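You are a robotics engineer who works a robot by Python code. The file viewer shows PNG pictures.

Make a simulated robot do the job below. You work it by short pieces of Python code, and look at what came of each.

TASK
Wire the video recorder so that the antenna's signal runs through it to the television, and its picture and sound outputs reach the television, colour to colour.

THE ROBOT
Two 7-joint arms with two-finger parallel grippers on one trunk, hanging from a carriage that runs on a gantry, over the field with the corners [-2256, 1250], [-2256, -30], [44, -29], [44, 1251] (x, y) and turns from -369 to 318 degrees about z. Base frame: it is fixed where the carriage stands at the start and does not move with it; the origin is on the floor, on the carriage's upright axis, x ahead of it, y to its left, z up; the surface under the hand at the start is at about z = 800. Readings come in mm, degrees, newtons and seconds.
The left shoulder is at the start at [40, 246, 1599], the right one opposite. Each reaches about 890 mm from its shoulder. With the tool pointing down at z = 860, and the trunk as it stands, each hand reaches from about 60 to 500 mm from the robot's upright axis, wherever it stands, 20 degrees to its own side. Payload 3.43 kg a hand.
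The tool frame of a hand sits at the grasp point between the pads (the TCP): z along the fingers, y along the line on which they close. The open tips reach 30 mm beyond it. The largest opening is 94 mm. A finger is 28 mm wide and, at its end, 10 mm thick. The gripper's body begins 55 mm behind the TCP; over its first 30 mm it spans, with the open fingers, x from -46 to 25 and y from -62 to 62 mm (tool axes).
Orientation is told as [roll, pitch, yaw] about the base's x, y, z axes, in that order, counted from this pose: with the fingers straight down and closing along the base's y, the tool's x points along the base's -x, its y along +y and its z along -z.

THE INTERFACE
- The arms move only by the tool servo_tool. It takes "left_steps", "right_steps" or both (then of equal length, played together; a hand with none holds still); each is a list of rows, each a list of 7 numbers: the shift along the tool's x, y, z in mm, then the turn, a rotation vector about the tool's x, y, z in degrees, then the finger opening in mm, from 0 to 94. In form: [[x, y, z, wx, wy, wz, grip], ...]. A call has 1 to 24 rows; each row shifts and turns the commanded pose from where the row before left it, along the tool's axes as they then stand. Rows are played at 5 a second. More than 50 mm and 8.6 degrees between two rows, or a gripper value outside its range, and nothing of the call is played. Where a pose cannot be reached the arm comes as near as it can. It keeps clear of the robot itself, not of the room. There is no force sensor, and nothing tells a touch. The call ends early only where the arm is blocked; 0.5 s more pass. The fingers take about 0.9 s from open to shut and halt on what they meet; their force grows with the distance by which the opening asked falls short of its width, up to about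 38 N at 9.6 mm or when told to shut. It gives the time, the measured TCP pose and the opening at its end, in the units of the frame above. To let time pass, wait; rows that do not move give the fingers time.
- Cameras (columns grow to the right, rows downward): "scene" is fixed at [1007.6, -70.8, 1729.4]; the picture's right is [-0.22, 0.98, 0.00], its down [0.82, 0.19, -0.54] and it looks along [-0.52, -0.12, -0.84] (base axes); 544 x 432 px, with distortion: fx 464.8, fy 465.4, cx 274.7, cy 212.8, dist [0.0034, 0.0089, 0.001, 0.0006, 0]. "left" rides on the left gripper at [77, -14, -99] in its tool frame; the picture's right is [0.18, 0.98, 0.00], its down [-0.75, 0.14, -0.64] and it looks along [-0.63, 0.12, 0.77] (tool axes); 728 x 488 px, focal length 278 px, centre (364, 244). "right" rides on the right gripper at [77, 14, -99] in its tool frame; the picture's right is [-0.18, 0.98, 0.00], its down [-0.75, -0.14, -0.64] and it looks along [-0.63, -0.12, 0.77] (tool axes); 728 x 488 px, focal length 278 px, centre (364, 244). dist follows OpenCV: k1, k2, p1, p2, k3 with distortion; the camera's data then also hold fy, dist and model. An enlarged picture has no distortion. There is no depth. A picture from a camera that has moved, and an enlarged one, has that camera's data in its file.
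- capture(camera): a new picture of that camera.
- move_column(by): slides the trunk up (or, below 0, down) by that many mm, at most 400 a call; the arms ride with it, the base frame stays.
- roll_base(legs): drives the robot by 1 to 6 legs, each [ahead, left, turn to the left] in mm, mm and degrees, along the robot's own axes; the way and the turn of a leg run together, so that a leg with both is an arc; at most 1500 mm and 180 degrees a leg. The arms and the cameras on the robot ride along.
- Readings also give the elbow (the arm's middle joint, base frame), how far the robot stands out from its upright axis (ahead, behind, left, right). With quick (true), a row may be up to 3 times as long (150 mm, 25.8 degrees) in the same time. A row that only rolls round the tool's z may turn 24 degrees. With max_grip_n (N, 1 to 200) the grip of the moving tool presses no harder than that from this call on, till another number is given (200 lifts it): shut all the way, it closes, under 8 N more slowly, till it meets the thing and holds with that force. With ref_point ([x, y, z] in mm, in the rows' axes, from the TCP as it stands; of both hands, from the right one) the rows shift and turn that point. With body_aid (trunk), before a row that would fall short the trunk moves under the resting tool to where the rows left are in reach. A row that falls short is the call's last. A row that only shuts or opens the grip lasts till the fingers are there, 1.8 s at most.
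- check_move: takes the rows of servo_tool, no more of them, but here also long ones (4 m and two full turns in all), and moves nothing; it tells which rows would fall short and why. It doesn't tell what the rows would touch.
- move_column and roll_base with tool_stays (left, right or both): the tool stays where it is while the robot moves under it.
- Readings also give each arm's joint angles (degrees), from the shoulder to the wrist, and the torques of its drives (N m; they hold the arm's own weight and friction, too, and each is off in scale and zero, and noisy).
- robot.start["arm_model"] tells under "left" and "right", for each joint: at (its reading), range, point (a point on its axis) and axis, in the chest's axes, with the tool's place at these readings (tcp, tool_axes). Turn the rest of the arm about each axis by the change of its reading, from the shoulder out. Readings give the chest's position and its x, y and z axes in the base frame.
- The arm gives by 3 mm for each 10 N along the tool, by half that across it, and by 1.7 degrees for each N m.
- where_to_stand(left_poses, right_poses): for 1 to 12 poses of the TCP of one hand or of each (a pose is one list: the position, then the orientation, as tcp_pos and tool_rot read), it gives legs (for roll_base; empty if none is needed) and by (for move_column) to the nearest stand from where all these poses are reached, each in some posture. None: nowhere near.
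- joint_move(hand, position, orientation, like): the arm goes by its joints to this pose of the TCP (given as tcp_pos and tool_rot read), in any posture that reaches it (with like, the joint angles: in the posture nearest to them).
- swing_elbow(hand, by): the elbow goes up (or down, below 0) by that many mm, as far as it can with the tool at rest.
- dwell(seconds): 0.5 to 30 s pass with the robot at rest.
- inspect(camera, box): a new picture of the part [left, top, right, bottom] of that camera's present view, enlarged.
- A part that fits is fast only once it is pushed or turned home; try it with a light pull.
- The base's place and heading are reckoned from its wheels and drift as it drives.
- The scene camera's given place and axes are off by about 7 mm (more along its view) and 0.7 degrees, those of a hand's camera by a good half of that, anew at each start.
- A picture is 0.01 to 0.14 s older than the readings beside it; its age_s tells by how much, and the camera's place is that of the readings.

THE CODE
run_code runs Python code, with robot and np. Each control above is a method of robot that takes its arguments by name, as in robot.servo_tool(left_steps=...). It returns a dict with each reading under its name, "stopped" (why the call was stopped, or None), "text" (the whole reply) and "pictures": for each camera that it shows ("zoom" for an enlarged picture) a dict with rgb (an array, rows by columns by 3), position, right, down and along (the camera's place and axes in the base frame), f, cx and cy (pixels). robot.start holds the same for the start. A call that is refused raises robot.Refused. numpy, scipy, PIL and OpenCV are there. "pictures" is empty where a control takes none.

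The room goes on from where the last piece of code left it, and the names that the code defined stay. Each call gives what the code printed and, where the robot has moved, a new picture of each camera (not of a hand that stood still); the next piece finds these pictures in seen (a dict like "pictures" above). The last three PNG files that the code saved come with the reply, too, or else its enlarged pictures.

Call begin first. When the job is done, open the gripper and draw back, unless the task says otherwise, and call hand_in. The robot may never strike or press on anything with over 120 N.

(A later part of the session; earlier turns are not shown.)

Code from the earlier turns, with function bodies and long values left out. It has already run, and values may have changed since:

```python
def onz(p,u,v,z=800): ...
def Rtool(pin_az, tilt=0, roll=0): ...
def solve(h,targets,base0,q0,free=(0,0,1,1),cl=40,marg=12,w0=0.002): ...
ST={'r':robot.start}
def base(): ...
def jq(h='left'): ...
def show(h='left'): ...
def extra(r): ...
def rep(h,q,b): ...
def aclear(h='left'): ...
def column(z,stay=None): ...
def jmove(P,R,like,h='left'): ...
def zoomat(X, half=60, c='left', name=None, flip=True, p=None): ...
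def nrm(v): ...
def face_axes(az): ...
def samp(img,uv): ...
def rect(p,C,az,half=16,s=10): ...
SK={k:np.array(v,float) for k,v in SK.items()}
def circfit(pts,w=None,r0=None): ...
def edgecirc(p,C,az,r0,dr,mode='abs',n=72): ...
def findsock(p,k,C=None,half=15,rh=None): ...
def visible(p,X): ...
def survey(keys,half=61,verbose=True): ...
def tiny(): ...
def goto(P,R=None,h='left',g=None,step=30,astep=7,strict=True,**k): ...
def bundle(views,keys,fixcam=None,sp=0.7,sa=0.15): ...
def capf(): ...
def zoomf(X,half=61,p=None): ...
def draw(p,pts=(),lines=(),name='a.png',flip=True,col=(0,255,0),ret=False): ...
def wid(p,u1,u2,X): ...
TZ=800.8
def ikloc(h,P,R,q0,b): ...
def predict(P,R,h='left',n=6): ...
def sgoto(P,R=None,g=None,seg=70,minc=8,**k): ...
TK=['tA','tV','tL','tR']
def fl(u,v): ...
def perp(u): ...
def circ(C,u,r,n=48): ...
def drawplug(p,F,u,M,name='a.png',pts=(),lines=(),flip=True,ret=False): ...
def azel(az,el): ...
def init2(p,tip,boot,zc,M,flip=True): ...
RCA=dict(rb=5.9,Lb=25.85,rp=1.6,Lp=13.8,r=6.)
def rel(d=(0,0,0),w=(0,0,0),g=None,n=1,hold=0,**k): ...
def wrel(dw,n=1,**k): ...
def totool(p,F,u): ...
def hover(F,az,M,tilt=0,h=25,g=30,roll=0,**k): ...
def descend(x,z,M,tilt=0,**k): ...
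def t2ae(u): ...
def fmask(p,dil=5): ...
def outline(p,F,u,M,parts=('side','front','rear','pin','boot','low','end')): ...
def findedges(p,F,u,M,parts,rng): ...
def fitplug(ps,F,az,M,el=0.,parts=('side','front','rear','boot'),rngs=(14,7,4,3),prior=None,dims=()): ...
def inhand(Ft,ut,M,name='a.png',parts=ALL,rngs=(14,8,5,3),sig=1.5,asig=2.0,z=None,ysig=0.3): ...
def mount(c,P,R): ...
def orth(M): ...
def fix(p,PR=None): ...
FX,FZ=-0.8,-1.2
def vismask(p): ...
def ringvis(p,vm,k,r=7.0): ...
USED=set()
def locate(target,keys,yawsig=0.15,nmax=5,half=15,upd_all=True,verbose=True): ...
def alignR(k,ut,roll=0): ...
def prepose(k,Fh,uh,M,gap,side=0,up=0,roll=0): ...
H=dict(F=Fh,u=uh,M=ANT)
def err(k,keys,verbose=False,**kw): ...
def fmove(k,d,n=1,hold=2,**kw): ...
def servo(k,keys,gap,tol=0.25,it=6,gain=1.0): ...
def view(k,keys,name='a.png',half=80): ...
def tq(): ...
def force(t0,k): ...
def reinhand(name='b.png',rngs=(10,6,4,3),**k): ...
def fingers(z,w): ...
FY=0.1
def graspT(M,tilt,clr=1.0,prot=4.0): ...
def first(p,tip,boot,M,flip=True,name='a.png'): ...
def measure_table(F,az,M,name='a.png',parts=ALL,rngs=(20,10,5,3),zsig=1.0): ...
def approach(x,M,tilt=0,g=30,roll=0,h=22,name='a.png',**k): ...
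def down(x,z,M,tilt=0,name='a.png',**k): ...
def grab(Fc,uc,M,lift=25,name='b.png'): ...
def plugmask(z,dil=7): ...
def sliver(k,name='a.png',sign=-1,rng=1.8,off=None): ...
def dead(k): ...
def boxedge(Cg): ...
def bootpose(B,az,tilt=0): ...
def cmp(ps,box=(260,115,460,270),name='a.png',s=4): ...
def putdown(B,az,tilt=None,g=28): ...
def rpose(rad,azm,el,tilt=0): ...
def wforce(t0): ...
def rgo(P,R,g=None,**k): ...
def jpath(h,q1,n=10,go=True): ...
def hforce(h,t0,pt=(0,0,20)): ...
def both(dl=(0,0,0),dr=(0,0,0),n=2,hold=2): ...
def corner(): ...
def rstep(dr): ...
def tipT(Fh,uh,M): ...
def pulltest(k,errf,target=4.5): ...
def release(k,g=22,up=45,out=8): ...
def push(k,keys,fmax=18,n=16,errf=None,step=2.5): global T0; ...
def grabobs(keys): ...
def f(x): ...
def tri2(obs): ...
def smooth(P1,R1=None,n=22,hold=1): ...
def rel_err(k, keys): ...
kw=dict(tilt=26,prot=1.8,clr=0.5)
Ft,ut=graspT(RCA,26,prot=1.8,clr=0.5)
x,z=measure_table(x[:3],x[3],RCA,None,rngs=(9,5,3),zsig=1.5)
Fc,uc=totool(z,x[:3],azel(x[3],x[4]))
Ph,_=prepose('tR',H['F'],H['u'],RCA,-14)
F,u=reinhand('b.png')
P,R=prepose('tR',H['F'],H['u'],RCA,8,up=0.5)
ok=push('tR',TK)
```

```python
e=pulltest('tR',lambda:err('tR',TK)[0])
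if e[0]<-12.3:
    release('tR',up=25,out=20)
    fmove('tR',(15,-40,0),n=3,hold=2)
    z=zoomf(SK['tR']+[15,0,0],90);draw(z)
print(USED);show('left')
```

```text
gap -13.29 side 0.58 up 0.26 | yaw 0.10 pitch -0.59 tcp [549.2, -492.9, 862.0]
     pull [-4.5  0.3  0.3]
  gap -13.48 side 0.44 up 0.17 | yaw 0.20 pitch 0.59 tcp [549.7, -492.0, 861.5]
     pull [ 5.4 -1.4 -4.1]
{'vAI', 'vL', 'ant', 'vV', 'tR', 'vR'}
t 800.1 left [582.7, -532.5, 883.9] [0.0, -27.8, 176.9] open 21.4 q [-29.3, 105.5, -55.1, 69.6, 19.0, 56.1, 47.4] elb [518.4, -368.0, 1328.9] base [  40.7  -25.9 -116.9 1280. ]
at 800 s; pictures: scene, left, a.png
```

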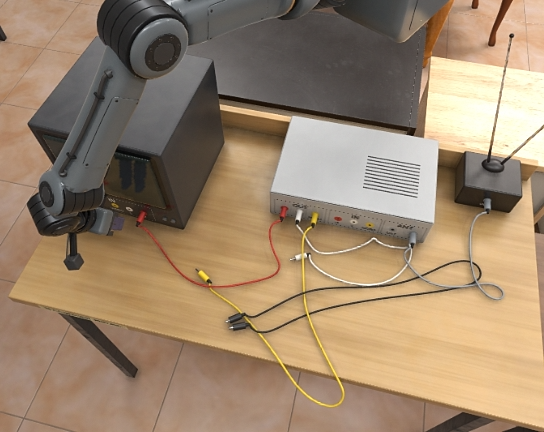

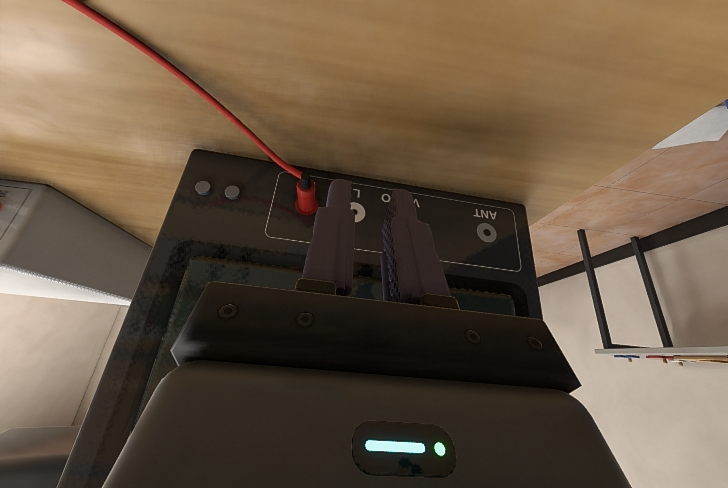

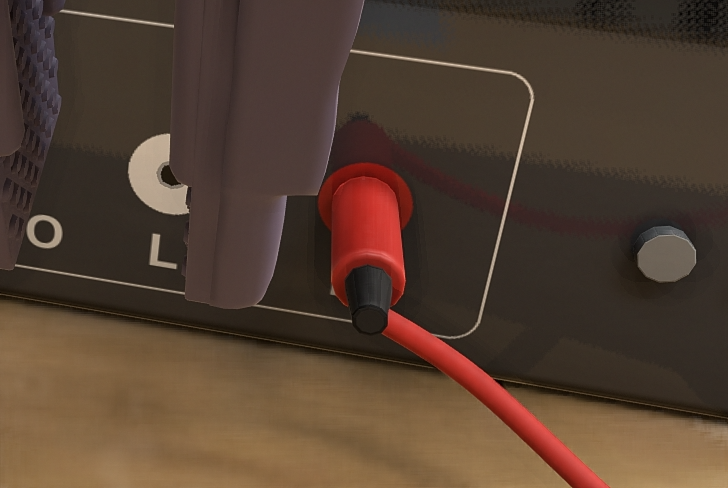

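```python
fmove('tR',(60,20,30),n=4)
sgoto((650,-330,900),Rtool(-130,10),g=28);rel(hold=2)
show('left')
zz=zoomf((630,-310,807),110);draw(zz)
```

```text
t 804.2 left [649.1, -329.6, 899.6] [-0.1, -10.0, -130.1] open 27.5 q [-7.0, 117.1, -104.3, 101.0, 30.9, 18.8, 79.4] elb [518.9, -322.3, 1407.0] base [  40.3  -26.3 -116.9 1277.8]
at 804 s; pictures: scene, left, a.png
```

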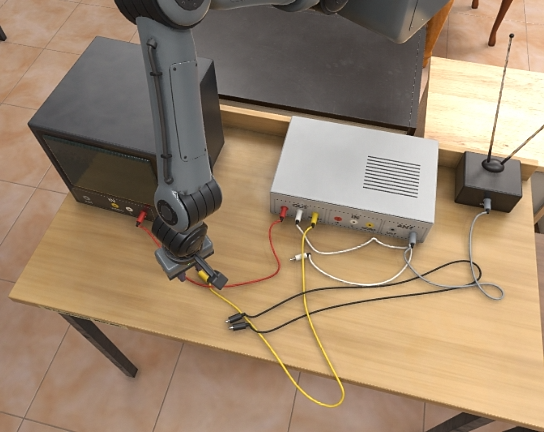

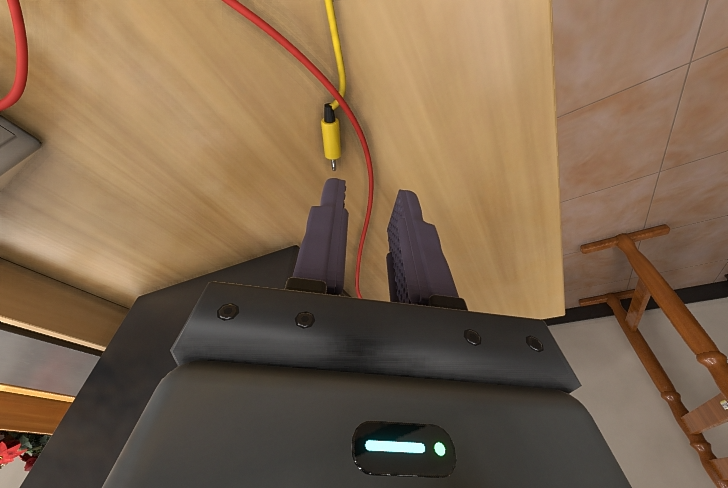

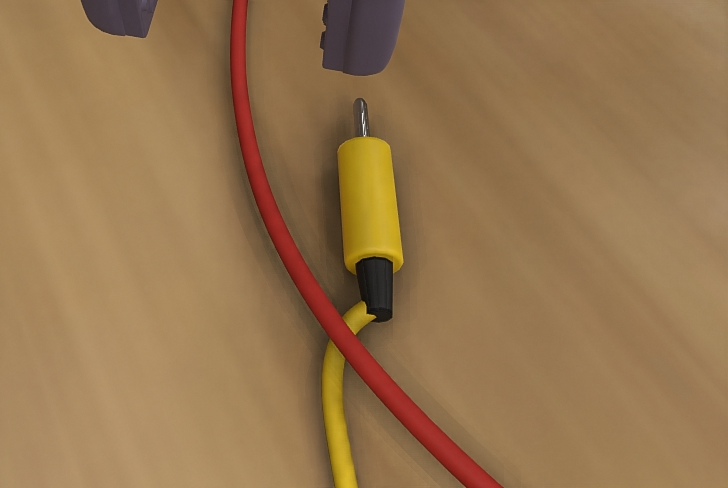

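```python
p=capf()
uvs=[(250,15),(300,60),(340,99),(358,130),(369,165),(372,190),(368,215),(360,250),(358,290)]
pts=np.array([onz(p,*uv,TZ+2) for uv in uvs]);print(pts)
print('yellow',onz(p,334,170,TZ+6),onz(p,328,105,TZ+6))
xy=first(zz,(361,98),(381,315),RCA,name=None)
```

```text
[[ 624.71 -240.02  802.8 ]
 [ 634.53 -269.05  802.8 ]
 [ 642.97 -298.52  802.8 ]
 [ 642.56 -321.86  802.8 ]
 [ 635.69 -350.23  802.8 ]
 [ 626.19 -372.73  802.8 ]
 [ 609.22 -396.48  802.8 ]
 [ 576.91 -437.38  802.8 ]
 [ 533.31 -507.14  802.8 ]]
yellow [ 611.19 -339.    806.8 ] [ 635.46 -296.68  806.8 ]
first 49.7 [ 617.91 -327.86  806.8  -119.92    0.01] 0.07
at 804 s; pictures: none, as the robot has not moved
```

```python
def pinch(G,az,tilt=3,g=15,lift=25,name='a.png'):
    R=Rtool(az,tilt);low=np.array([14+FX,FY,30+FZ]);P=np.array([G[0],G[1],TZ+0.5])-R@low+R@np.array([8,0,0])*[1,1,0]
    sgoto(P+[0,0,30],R,g=g,step=20);sgoto(P+[0,0,10],R,step=10);rel(hold=1)
    sgoto(P,R,step=5);rel(hold=2)
    if name: draw(zoomf(np.array([G[0],G[1],TZ+2]),70),name=name)
    rel(g=0,hold=4);print('opening',ST['r']['left_opening'])
    wrel((0,0,lift),n=3,hold=1)
pinch((632.5,-358),-113,lift=35)
show('left')
```

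```text
opening 3.0
t 811.2 left [630.0, -362.5, 866.8] [-0.4, -2.8, -113.0] open 3.0 q [-8.1, 116.1, -90.2, 102.5, 11.4, 13.6, 96.6] elb [517.0, -333.2, 1397.7] base [  40.3  -26.2 -116.9 1278.2]
at 811 s; pictures: scene, left, a.png
```

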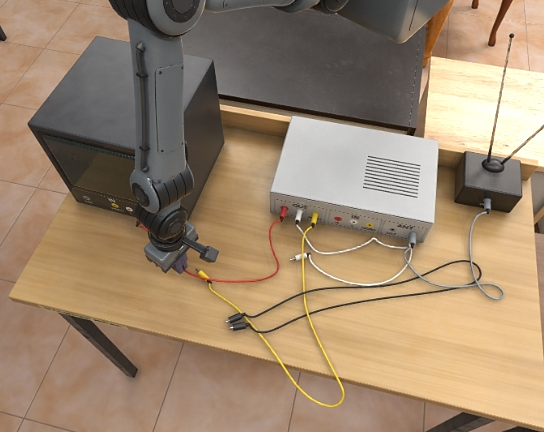

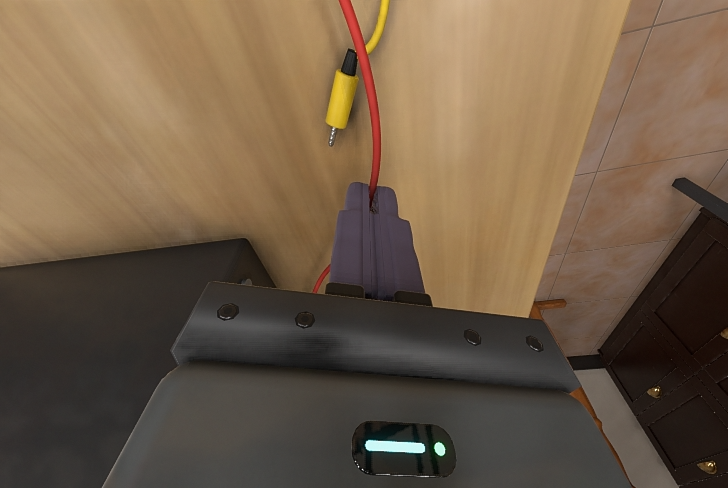

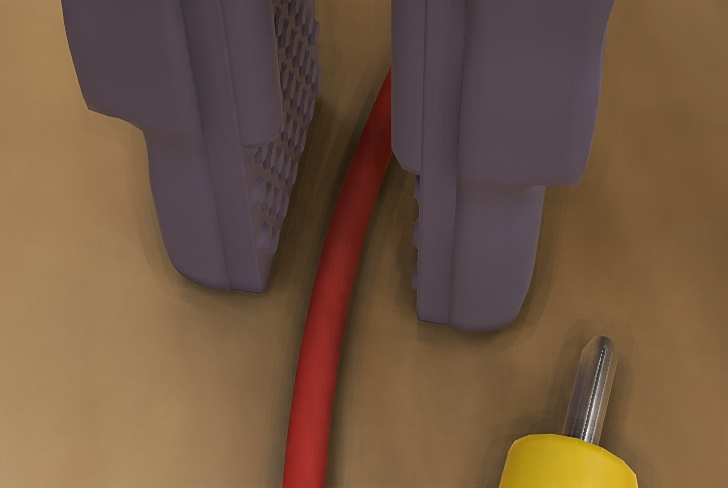

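```python
smooth((632,-432,868),Rtool(-78,3),n=12)
show('left');print(aclear('left'))
z=zoomat((210,250),100,c='scene',name='z1.png')
```

```text
left joints allow a turn about the tool's z of: [330.0, -50.0]
t 813.9 left [631.3, -431.8, 867.2] [0.2, -3.3, -78.0] open 3.0 q [-0.6, 114.3, -82.2, 97.0, -4.3, 15.1, 131.0] elb [524.5, -323.0, 1390.9] base [  40.3  -26.3 -116.9 1278.2]
{'tv': (50, 44)}
at 814 s; pictures: scene, left, z1.png
```

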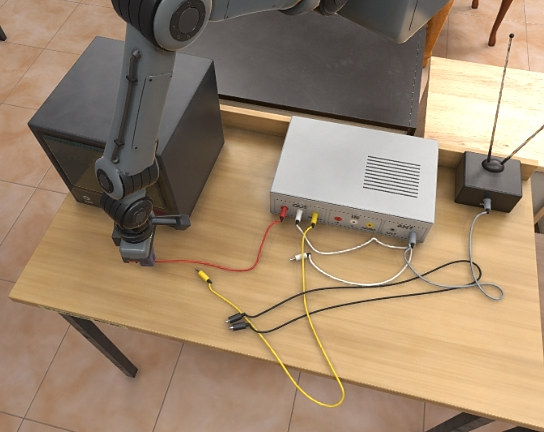

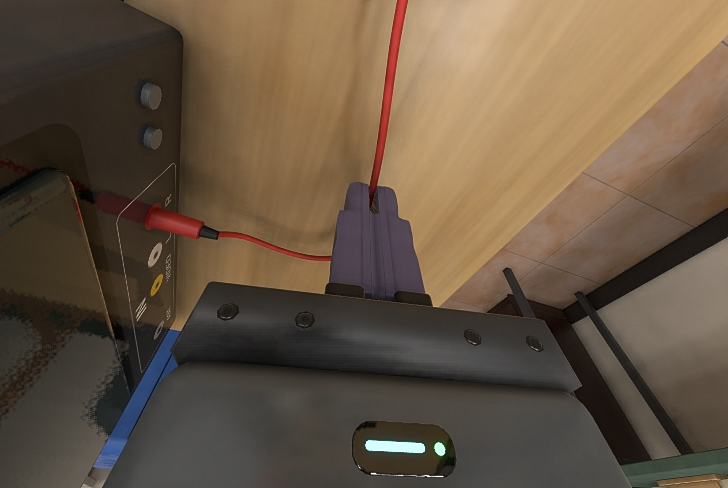

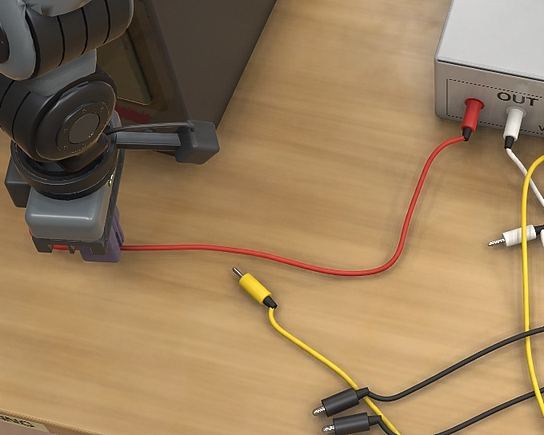

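```python
smooth((626,-450,836),Rtool(-70,3),n=8)
rel(g=18,hold=3);wrel((0,0,50),n=3,hold=1)
sgoto((640,-320,890),Rtool(-120,15),g=28);rel(hold=2)
show('left')
x,z=measure_table(xy[:3],xy[3],RCA)
```

```text
left joints allow a turn about the tool's z of: [340.0, -40.0]
t 821.5 left [640.3, -318.7, 889.7] [0.2, -14.9, -120.0] open 27.9 q [0.3, 115.4, -112.4, 102.2, 35.8, 15.2, 86.1] elb [532.3, -307.1, 1398.5] base [  38.8  -27.2 -116.9 1278.1]
plug [ 619.11 -326.18  807.49 -119.79   -0.63] sd [0.1  0.17 0.23] med 0.19
at 822 s; pictures: scene, left, a.png
```

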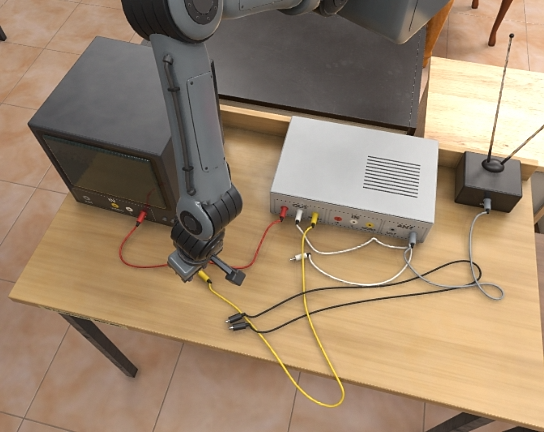

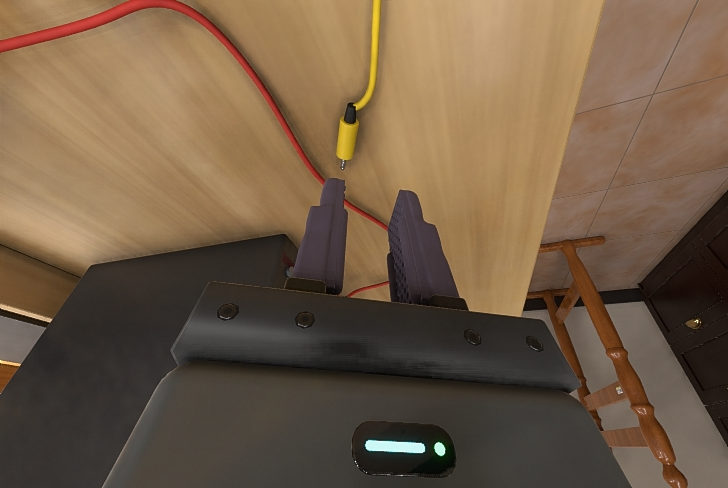

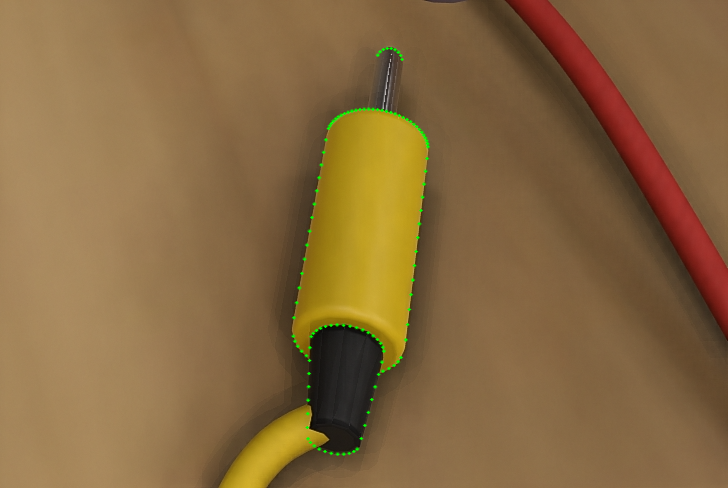

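```python
x,z=approach(x,RCA,g=26,name=None,**kw)
x,z,Fc,uc=down(x,z,RCA,**kw)
d=z['R']@(Fc-Ft)
if np.linalg.norm(d)>0.9 and np.linalg.norm(d)<3:
    wrel(d*0.8,hold=2);x,z=measure_table(x[:3],x[3],RCA,'a.png',rngs=(9,5,3),zsig=1.5);Fc,uc=totool(z,x[:3],azel(x[3],x[4]));print(Fc,uc,z['R']@(Fc-Ft))
assert np.linalg.norm(Fc-Ft)<2.0
grab(Fc,uc,RCA);show('left')
```

```text
plug [ 619.29 -326.26  807.39 -119.72   -0.18] sd [0.12 0.26 0.18] med 0.21
{} [   8.4  103.1 -130.5   93.7   57.9   11.8   88.2]
 to go [ -0.3   -0.75 -21.34] yaw err 0.17
plug [ 618.89 -325.36  807.83 -119.77   -0.15] sd [0.12 0.26 0.16] med 0.22
 to go [-0.56  0.02 -6.29] yaw err 0.19
plug [ 619.1  -326.65  807.35 -119.76   -0.18] sd [0.12 0.26 0.14] med 0.23
 at grasp [-13.93  -0.77  35.59] want [-13.45   0.1   35.68] world [-0.95  0.09  0.3 ]
plug [ 618.92 -326.42  806.9  -119.76   -0.18] sd [0.12 0.26 0.14] med 0.26
[-13.36  -0.02  35.32] [-0.9   0.    0.44] [0.02 0.26 0.28]
opening 10.5
inhand F [-13.44   0.22  35.48] dF [-0.08  0.12  0.16] tilt 26.13 yaw -0.01 sd [0.15 0.35 0.2  0.08 0.21] med 0.29
t 828.9 left [630.3, -301.0, 860.6] [0.0, -26.0, -119.9] open 10.5 q [0.9, 102.0, -125.5, 93.7, 60.5, 10.3, 89.2] elb [550.8, -309.2, 1325.4] base [  40.6  -27.2 -116.9 1282.3]
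at 829 s; pictures: scene, left, a.png, b.png
```

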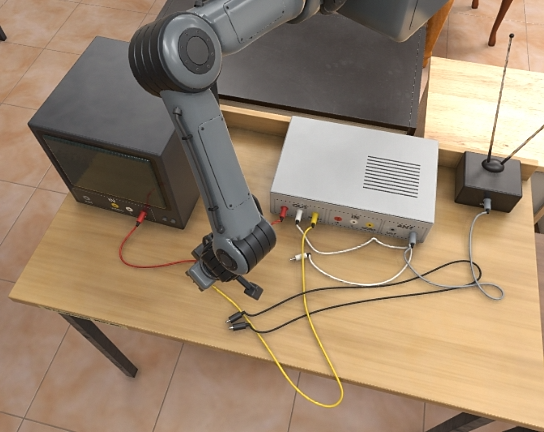

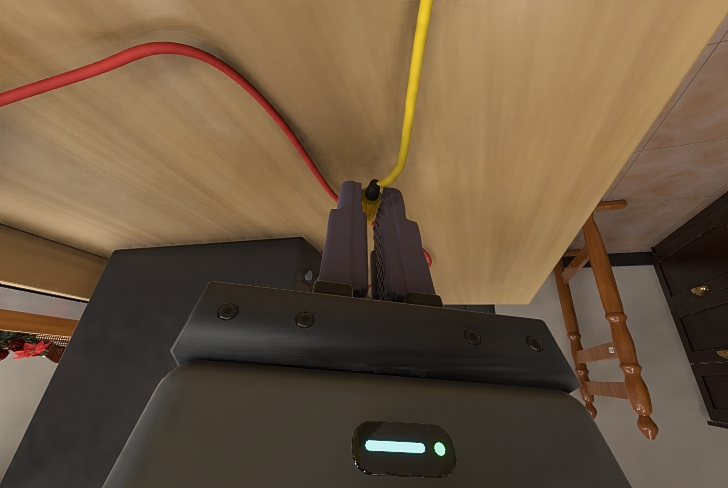

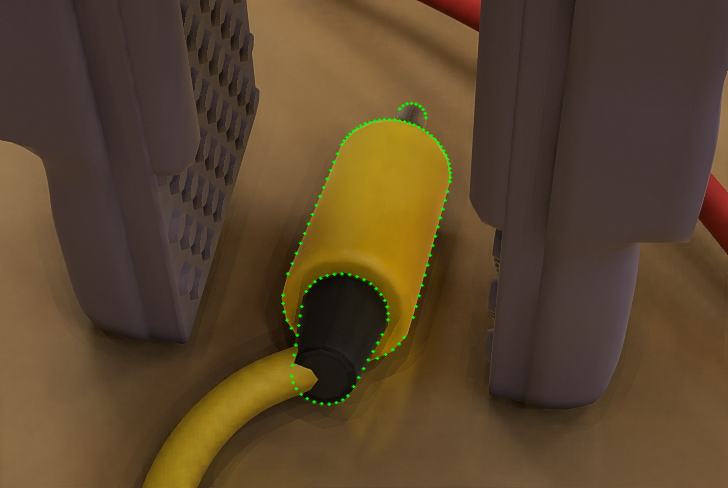

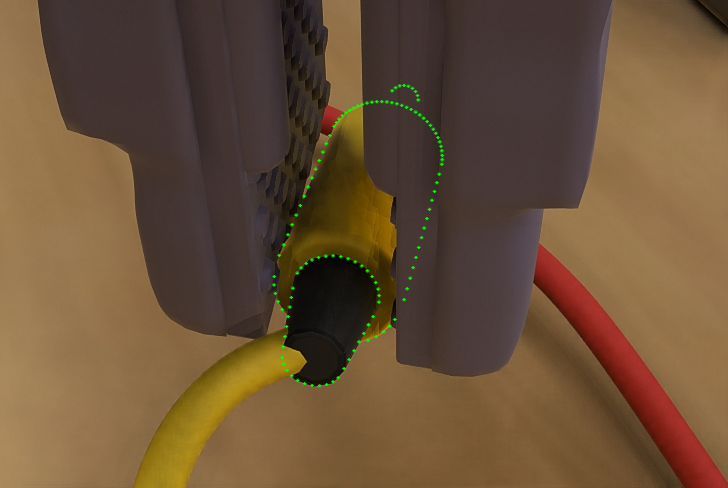

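```python
smooth((770,-340,875),Rtool(-120,26),n=14)
show('left')
z=zoomat((260,320),100,c='scene',name='z1.png')
```

```text
Traceback (most recent call last):
  File "code156", line 1, in <module>
    smooth((770,-340,875),Rtool(-120,26),n=14)
    ~~~~~~^^^^^^^^^^^^^^^^^^^^^^^^^^^^^^^^^^^^
  File "code130", line 3, in smooth
    w,q,e=predict(P1,R1);assert w[0]>15 and e<1,(w,q,e)
                                ^^^^^^^^^^^^^^^
AssertionError: ((135, 'tv'), array([ -29.25,   77.68, -129.64,   31.07,   84.  ,   -7.39,  136.39]), np.float64(22.597485478365385))
at 829 s; pictures: none, as the robot has not moved
```

```python
for az_,t_ in [(-120,10),(-150,10),(-150,20),(-135,15)]: print(az_,t_,predict(np.array([765,-345,885.]),Rtool(az_,t_)))
smooth((765,-345,885),Rtool(-135,12),n=14)
show('left')
z=zoomat((260,320),100,c='scene',name='z1.png')
```

```text
-120 10 ((170, 'tv'), array([   0.36,  102.09, -119.72,   68.96,   44.87,   28.14,  104.04]), np.float64(0.018856295019823673))
-150 10 ((171, 'tv'), array([  -2.99,   99.06, -119.35,   62.44,   50.05,   33.87,   80.61]), np.float64(0.03575125330220491))
-150 20 ((140, 'tv'), array([-52.67,  76.7 , -83.6 ,  22.28,  84.  ,  28.66, 113.79]), np.float64(2.59021710250199))
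-135 15 ((173, 'tv'), array([   2.83,   93.66, -135.04,   55.06,   66.16,   25.41,  105.17]), np.float64(0.021424425968455778))
left joints allow a turn about the tool's z of: [280.0, -180.0]
t 832.0 left [766.0, -347.6, 881.3] [0.2, -12.1, -134.8] open 10.5 q [1.5, 97.3, -126.6, 60.5, 55.5, 29.5, 98.3] elb [552.3, -309.9, 1299.4] base [  40.6  -27.1 -116.9 1282.3]
at 832 s; pictures: scene, left, z1.png
```

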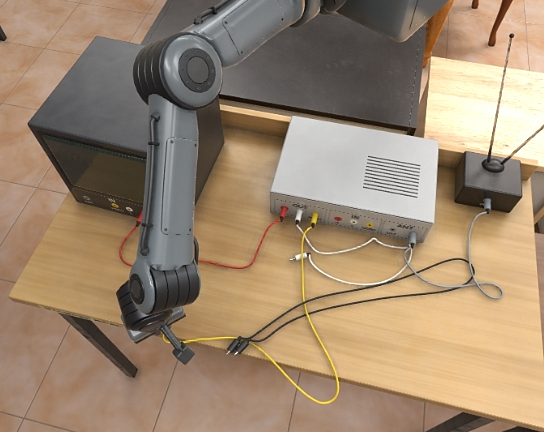

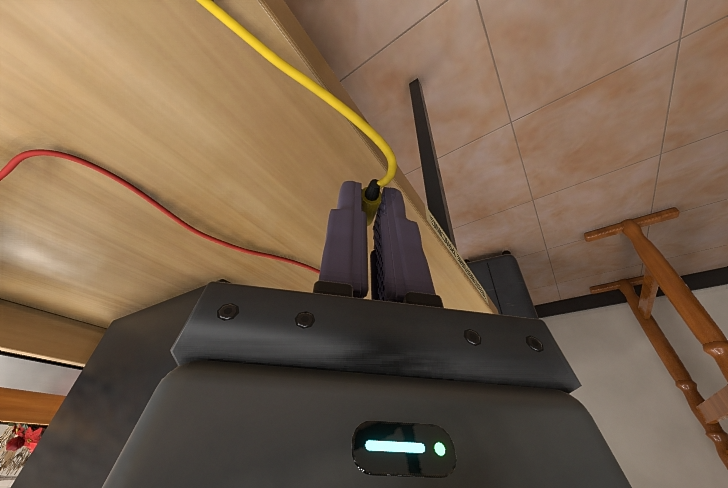

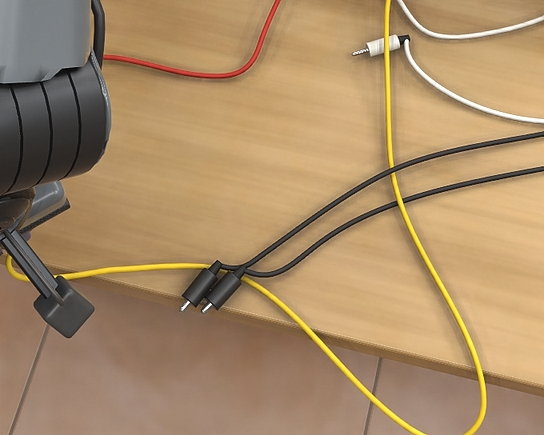

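```python
smooth((640,-350,885),Rtool(-150,15),n=14,hold=0)
smooth((630,-420,890),Rtool(-160,18),n=10)
show('left')
z=zoomat((250,310),100,c='scene',name='z1.png')
```

```text
left joints allow a turn about the tool's z of: [250.0, -170.0]
left joints allow a turn about the tool's z of: [250.0, -170.0]
t 837.4 left [628.9, -419.7, 890.2] [0.2, -17.8, -160.2] open 10.5 q [-14.4, 113.2, -88.3, 88.7, 31.3, 33.2, 61.6] elb [516.9, -343.9, 1376.1] base [  41.   -26.  -116.9 1277.5]
at 837 s; pictures: scene, left, z1.png
```

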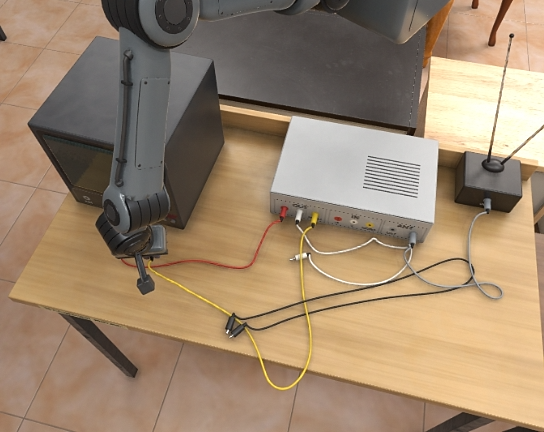

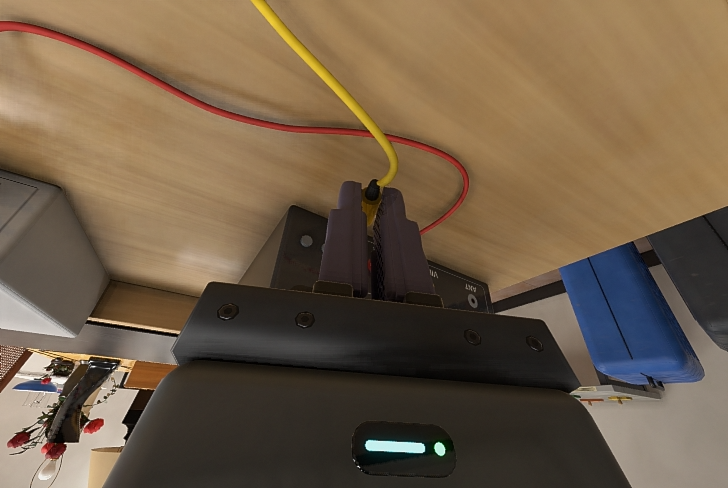

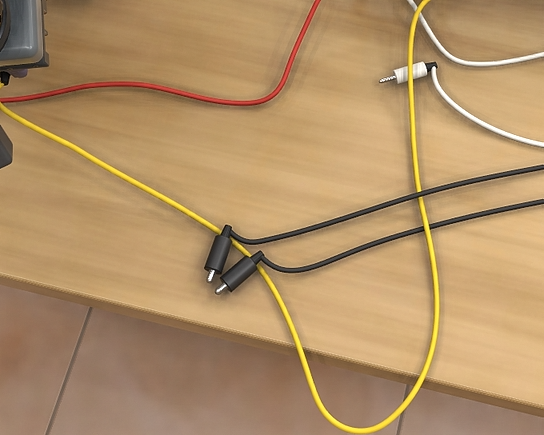

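```python
P,R=prepose('tV',H['F'],H['u'],RCA,45,up=15);print(P,predict(P,R))
Ph,_=prepose('tV',H['F'],H['u'],RCA,-14);print(Ph,predict(Ph,R))
smooth(P+[10,0,10],R,n=18)
show('left');print(aclear('left'))
locate('tV',TK)
P,R=prepose('tV',H['F'],H['u'],RCA,22,up=2)
sgoto(P,R,step=12,astep=5);rel(hold=2)
F0,u0=H['F'].copy(),H['u'].copy()
F,u=reinhand('b.png')
e,p=err('tV',TK,verbose=True)
view('tV',TK,half=110);show('left');print(aclear('left'))
```

```text
[ 603.24 -567.23  877.37] ((87, 'tv'), array([-40.87, 101.44, -36.11,  59.14,   5.43,  61.19,  40.01]), np.float64(0.007297491206790243))
[ 544.31 -564.19  862.37] ((48, 'tv'), array([-36.68, 105.  , -38.25,  71.74,   3.48,  51.44,  40.92]), np.float64(0.07164012630111266))
left joints allow a turn about the tool's z of: [240.0, -170.0]
t 841.3 left [614.2, -567.3, 889.8] [0.2, -26.1, 177.3] open 10.5 q [-37.7, 101.6, -40.5, 57.7, 8.2, 63.0, 42.0] elb [518.0, -367.8, 1299.9] base [  41.   -26.1 -116.9 1277.5]
{}
locate tV ['tL', 'tA'] shift [-0.31  0.97  1.02  0.03  0.  ] sd [0.33 0.09 0.18] rms 0.19
inhand F [-13.74   0.28  35.64] dF [-0.31  0.06  0.16] tilt 25.63 yaw 0.09 sd [0.37 0.05 0.19 0.08 0.21] med 0.27
locate tV ['tL', 'tA'] shift [-0.6   0.48 -0.31  0.02  0.  ] sd [0.25 0.08 0.13] rms 0.26
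  gap 20.63 side 1.34 up -0.15 | yaw 0.17 pitch 0.03 tcp [577.1, -563.6, 863.3]
t 843.6 left [577.1, -563.6, 863.3] [0.1, -26.2, 176.8] open 10.5 q [-41.5, 102.4, -35.8, 64.1, 6.0, 56.6, 40.8] elb [513.9, -373.9, 1303.5] base [  41.   -26.1 -116.9 1277.5]
{'tv': (69, 48)}
at 844 s; pictures: scene, left, b.png, a.png
```

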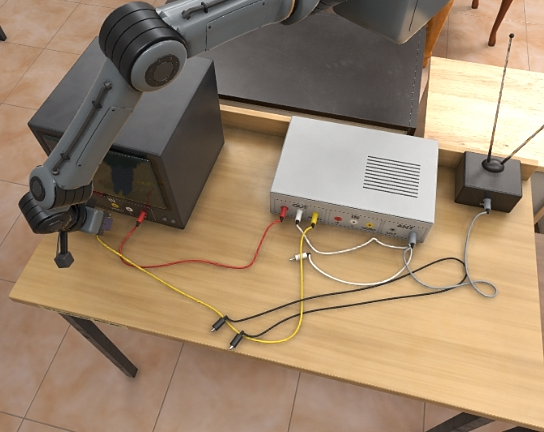

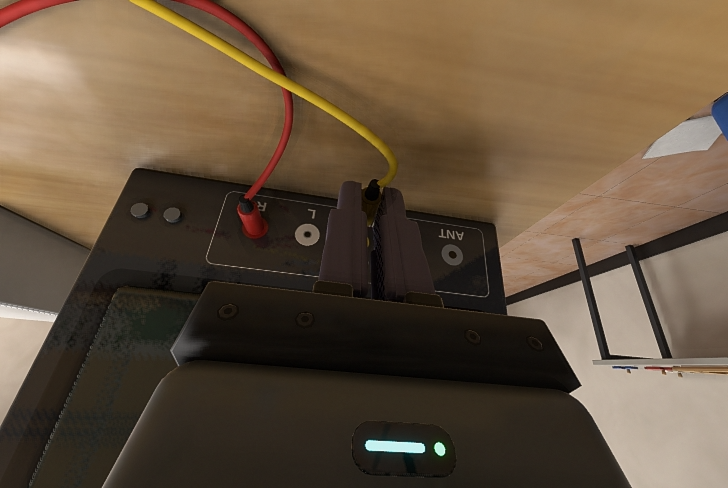

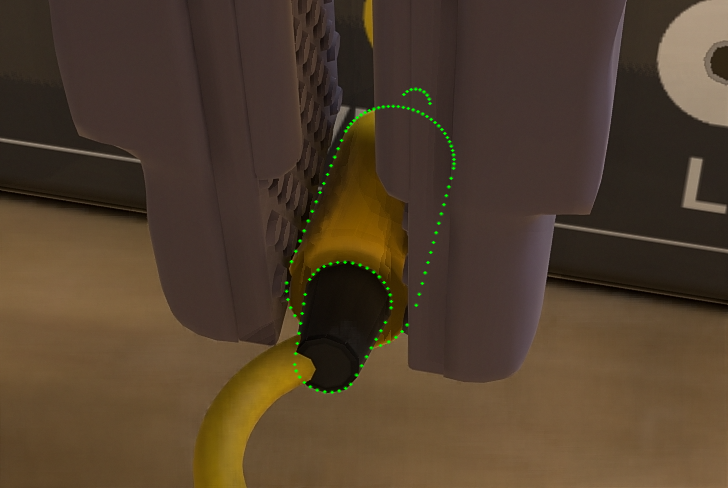

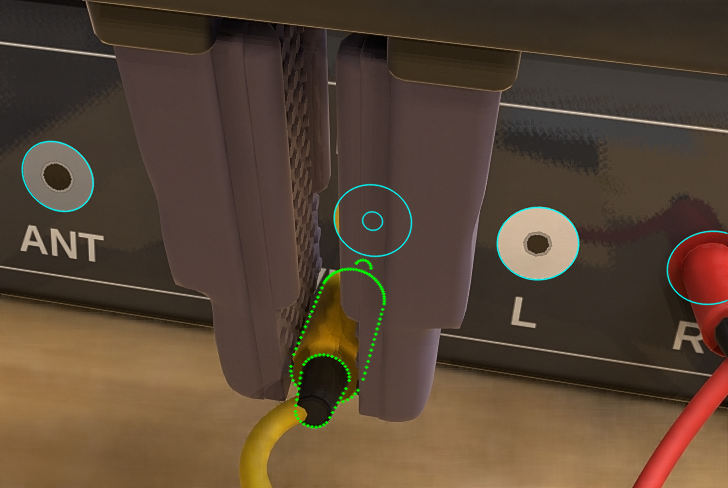

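```python
H.update(F=(F+F0)/2,u=nrm(np.array([u[0],0,u[2]])+u0))
e,p=servo('tV',TK,3.0,tol=0.4,gain=0.75)
print(aclear('left'))
ok=push('tV',TK);print(ok)
view('tV',TK)
```

```text
gap 20.46 side 1.31 up -0.09 | yaw 0.17 pitch 0.28 tcp [577.1, -563.6, 863.3]
  gap 7.36 side 0.43 up 0.58 | yaw 0.15 pitch 0.29 tcp [566.3, -564.4, 863.9]
  gap 3.75 side -0.24 up 0.17 | yaw 0.12 pitch 0.26 tcp [561.5, -565.5, 863.1]
{'tv': (60, 31)}
  gap 3.80 side -0.19 up 0.18 | yaw 0.12 pitch 0.26 tcp [561.5, -565.5, 863.1]
  gap 1.40 side -0.63 up 1.00 | yaw 0.19 pitch 0.29 tcp [559.2, -565.2, 863.8]
     force [ 0.6 -0.9 -3. ]
  gap -1.59 side -0.37 up -0.34 | yaw 0.21 pitch 0.26 tcp [557.2, -564.6, 860.7]
     force [-0.3  0.4 -0.3]
  gap -2.64 side -0.14 up 0.02 | yaw 0.25 pitch 0.25 tcp [555.1, -563.8, 863.3]
     force [-0.6 -0.9 -1.3]
  gap -3.38 side -0.17 up -0.05 | yaw 0.27 pitch 0.29 tcp [554.1, -564.5, 862.7]
     force [-2.3 -2.5 -5. ]
  gap -4.41 side -0.13 up -0.07 | yaw 0.22 pitch 0.05 tcp [552.7, -563.9, 863.8]
     force [-3.4 -1.  -3.2]
  gap -6.72 side -0.13 up -0.08 | yaw 0.23 pitch 0.06 tcp [551.6, -563.6, 863.3]
     force [-2.7  0.3 -2.2]
  gap -8.13 side -0.12 up -0.03 | yaw 0.14 pitch -0.02 tcp [549.6, -564.5, 862.3]
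     force [-5.7 -0.6 -3.4]
  gap -9.21 side -0.10 up -0.04 | yaw 0.03 pitch -0.42 tcp [548.2, -564.1, 863.2]
     force [-8.6  0.6 -1.7]
  gap -10.13 side -0.11 up -0.03 | yaw 0.02 pitch -0.87 tcp [546.7, -562.6, 863.2]
     force [-11.    0.3  -0.9]
  gap -14.11 side -0.05 up -0.04 | yaw 0.34 pitch -0.74 tcp [543.6, -563.3, 864.3]
     force [-9.7  0.9  0.2]
  gap -14.18 side -0.07 up -0.05 | yaw 0.22 pitch -0.72 tcp [543.5, -563.4, 864.4]
     force [-12.8  -0.    2. ]
True
at 855 s; pictures: scene, left, a.png
```

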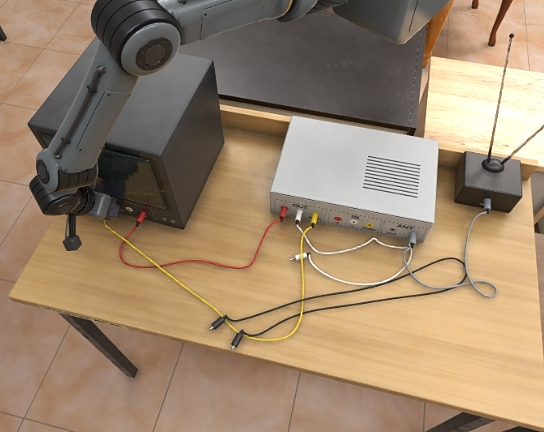

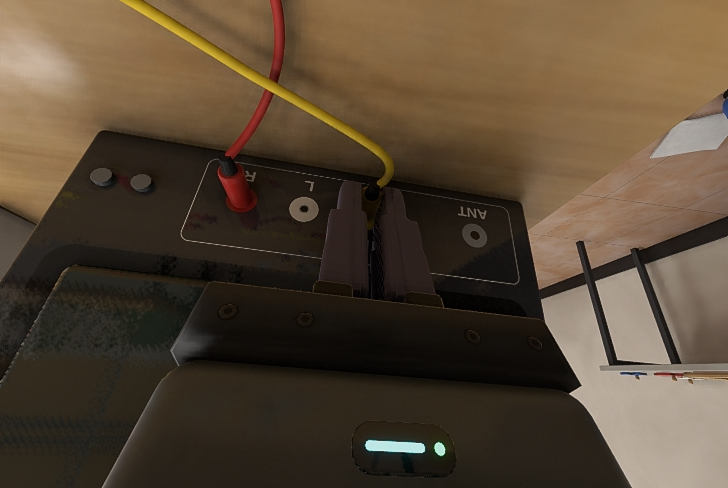

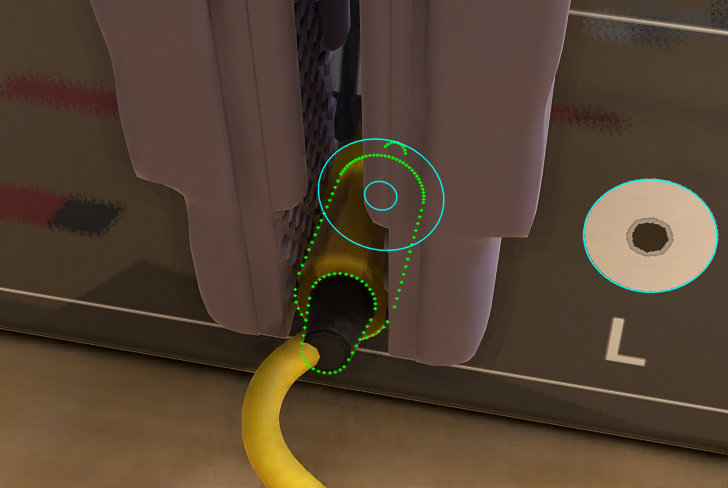

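```python
e=pulltest('tV',lambda:err('tV',TK)[0])
if e[0]<-12.5:
    release('tV',up=25,out=20)
    fmove('tV',(15,-40,0),n=3,hold=2)
    z=zoomf(SK['tL']+[15,-10,0],110);draw(z)
print(USED);show('left')
```

```text
gap -14.13 side -0.05 up 0.04 | yaw 0.36 pitch -0.16 tcp [543.8, -563.4, 864.0]
     pull [-4.6  0.2 -1.6]
  gap -14.07 side -0.04 up 0.11 | yaw 0.55 pitch 0.71 tcp [543.2, -564.4, 862.8]
     pull [ 3.1 -2.1 -4.1]
  gap -14.01 side -0.04 up 0.09 | yaw 0.73 pitch 1.03 tcp [543.4, -564.6, 862.5]
     pull [ 6.5 -3.3 -5.4]
{'vAI', 'vL', 'ant', 'vV', 'tV', 'tR', 'vR'}
t 864.0 left [576.8, -605.6, 888.0] [-0.3, -26.4, 177.1] open 21.4 q [-51.7, 103.7, -21.7, 56.9, 1.8, 62.7, 41.6] elb [504.7, -389.3, 1296.6] base [  40.6  -26.5 -116.9 1278.3]
at 864 s; pictures: scene, left, a.png
```

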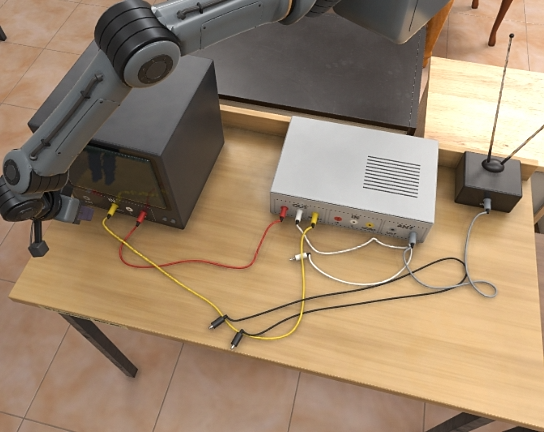

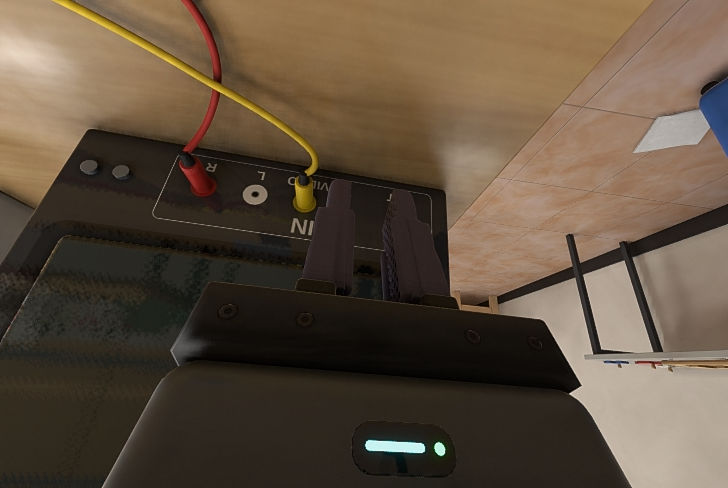

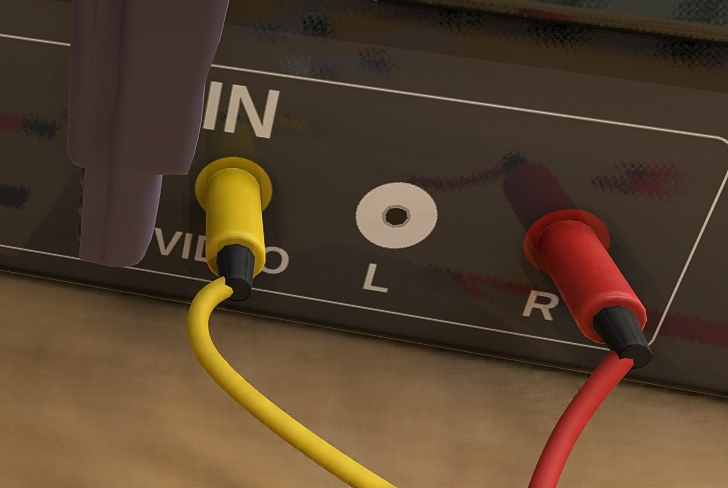

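```python
fmove('tV',(60,40,40),n=4)
sgoto((690,-290,940),Rtool(-130,5),g=28);rel(hold=2)
zz=zoomf((725,-225,807),110);draw(zz,name='b.png')
sgoto((570,-150,900),Rtool(-100,5),g=28);rel(hold=2)
show('left');print(aclear('left'))
zz=zoomf((537,-140,807),90);draw(zz)
```

```text
t 870.9 left [569.4, -149.6, 901.2] [0.0, -5.2, -100.2] open 27.3 q [13.4, 119.1, -138.8, 123.3, 34.3, 0.3, 81.8] elb [539.0, -263.4, 1416.7] base [  40.4  -26.1 -116.9 1278.5]
{}
at 871 s; pictures: scene, left, b.png, a.png
```

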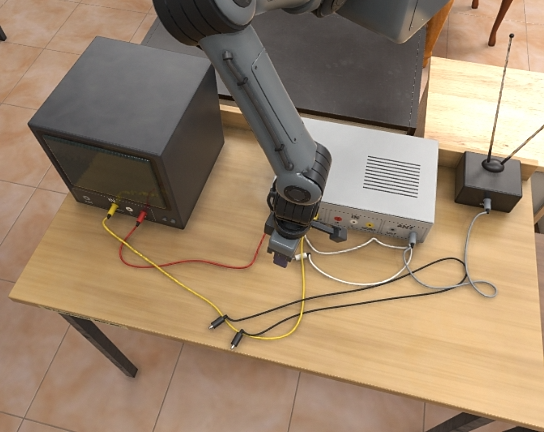

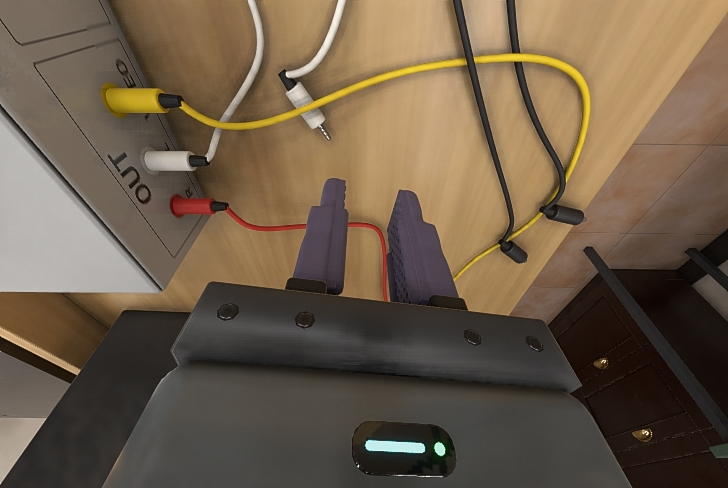

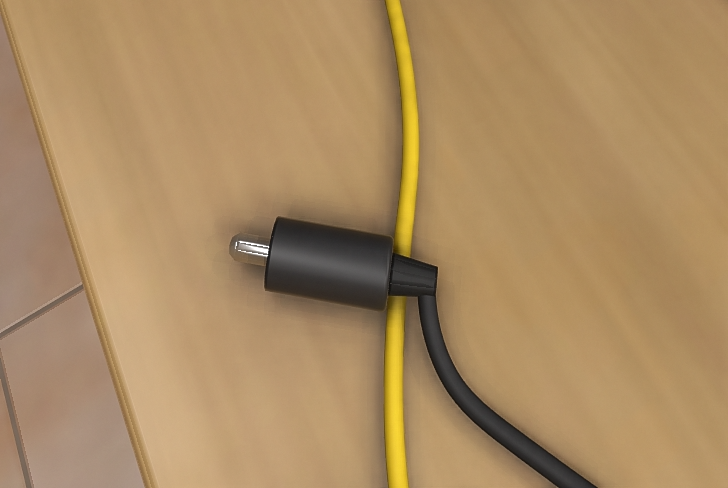

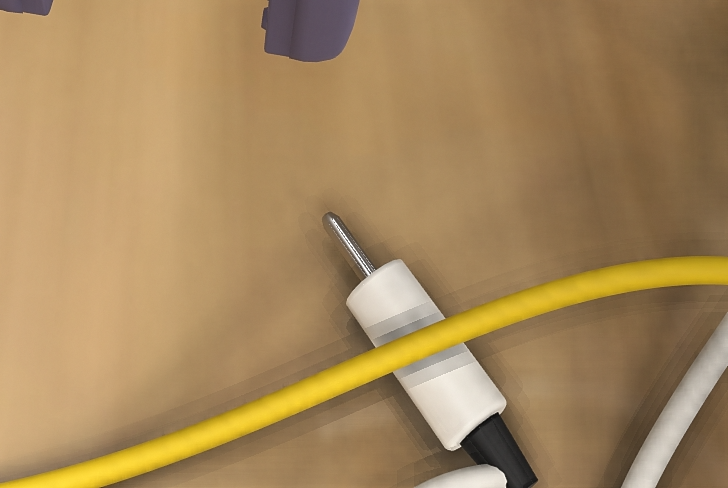

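```python
x=first(zz,(326,213),(528,490),RCA,name='a.png')
for tilt,pr in [(26,1.8),(26,-20),(20,1.8),(0,-21)]:
    Ft_,ut_=graspT(RCA,tilt,prot=pr,clr=0.5);R=Rtool(x[3],tilt);P=x[:3]-R@Ft_
    print(tilt,pr,P,predict(P,R))
    c,q,b=solve('left',[(P,R)],base(),jq('left'),free=(0,0,1,1));print('   ',round(c,2),b,rep('left',q[0],b))
```

```text
first 49.8 [ 535.6  -133.69  806.68  -58.12   -0.2 ] 0.13
26 1.8 [ 520.87 -110.2   832.85] ((69, 'vcr'), array([-54.69,  75.22, -87.05, 118.12,  84.  , -31.52,  98.79]), np.float64(23.021726688249238))
    0.0 [  40.4   -26.1   -91.53 1278.9 ] q=[  29.  103. -133.  132.   46.  -33.   91.] elb=[ 622.  -37. 1315.] armclear vcr 71
26 -20 [ 532.38 -128.71  832.85] ((73, 'vcr'), array([ -36.61,   78.55, -106.33,  117.77,   84.  ,  -33.88,  103.73]), np.float64(25.3516611690187))
    0.0 [  40.4   -26.1   -95.29 1268.58] q=[  30.  107. -135.  132.   44.  -32.   94.] elb=[ 616.  -61. 1324.] armclear vcr 75
20 1.8 [ 522.02 -112.04  832.76] ((81, 'vcr'), array([ -16.31,   78.87, -129.92,  119.35,   84.  ,  -33.37,  108.32]), np.float64(11.576116591041494))
    0.0 [  40.4   -26.1   -97.89 1273.66] q=[  27.  107. -135.  132.   40.  -30.   99.] elb=[ 614.  -91. 1334.] armclear vcr 82
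0 -21 [ 538.79 -139.01  829.98] ((116, 'vcr'), array([  24.29,  108.79, -142.72,  121.32,   26.47,  -11.  ,  126.79]), np.float64(0.0015072580833884561))
    0.0 [  40.4   -26.1  -114.19 1239.28] q=[  27.  122. -135.  128.   13.   -8.  121.] elb=[ 558. -201. 1375.] armclear vcr 116
at 871 s; pictures: a.png
```

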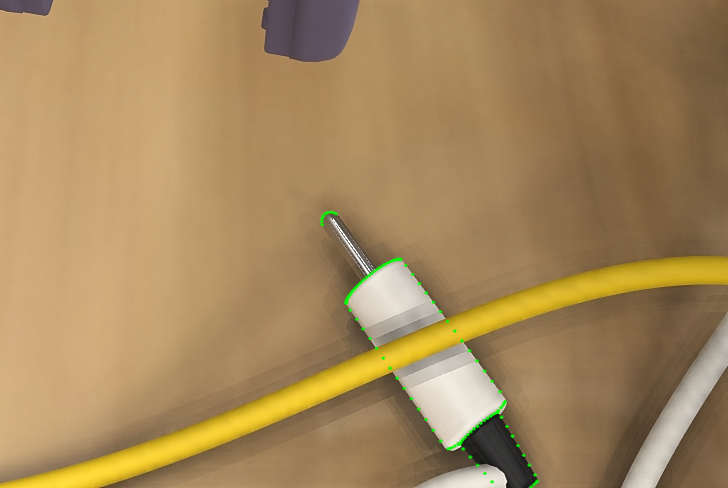

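```python
kf=dict(tilt=0,prot=-31,clr=0.8)
x,z=approach(x,RCA,g=22,name=None,**kf)
x,z,Fc,uc=down(x,z,RCA,**kf)
show('left')
```

```text
plug [ 535.58 -132.79  807.32  -57.95   -1.26] sd [0.07 0.07 0.17] med 0.27
{'vcr': (136, 54)} [   4.9  108.3 -128.2  122.8   31.6   -9.3  130.1]
 to go [  0.6    2.15 -20.4 ] yaw err -0.10
plug [ 535.91 -132.52  806.98  -58.06   -1.28] sd [0.06 0.07 0.15] med 0.25
 to go [-1.1   0.32 -4.8 ] yaw err -0.12
plug [ 536.91 -132.48  807.43  -58.     -1.36] sd [0.06 0.06 0.14] med 0.26
 at grasp [17.19 -0.74 24.29] want [16.2  0.1 23.6] world [-1.25  0.4  -0.69]
t 875.3 left [546.7, -146.5, 831.5] [-0.1, 0.3, -57.9] open 21.6 q [3.3, 104.2, -127.2, 120.0, 33.2, -10.7, 131.8] elb [547.9, -305.9, 1335.6] base [  39.8  -25.9 -116.9 1277.5]
at 875 s; pictures: scene, left, a.png
```

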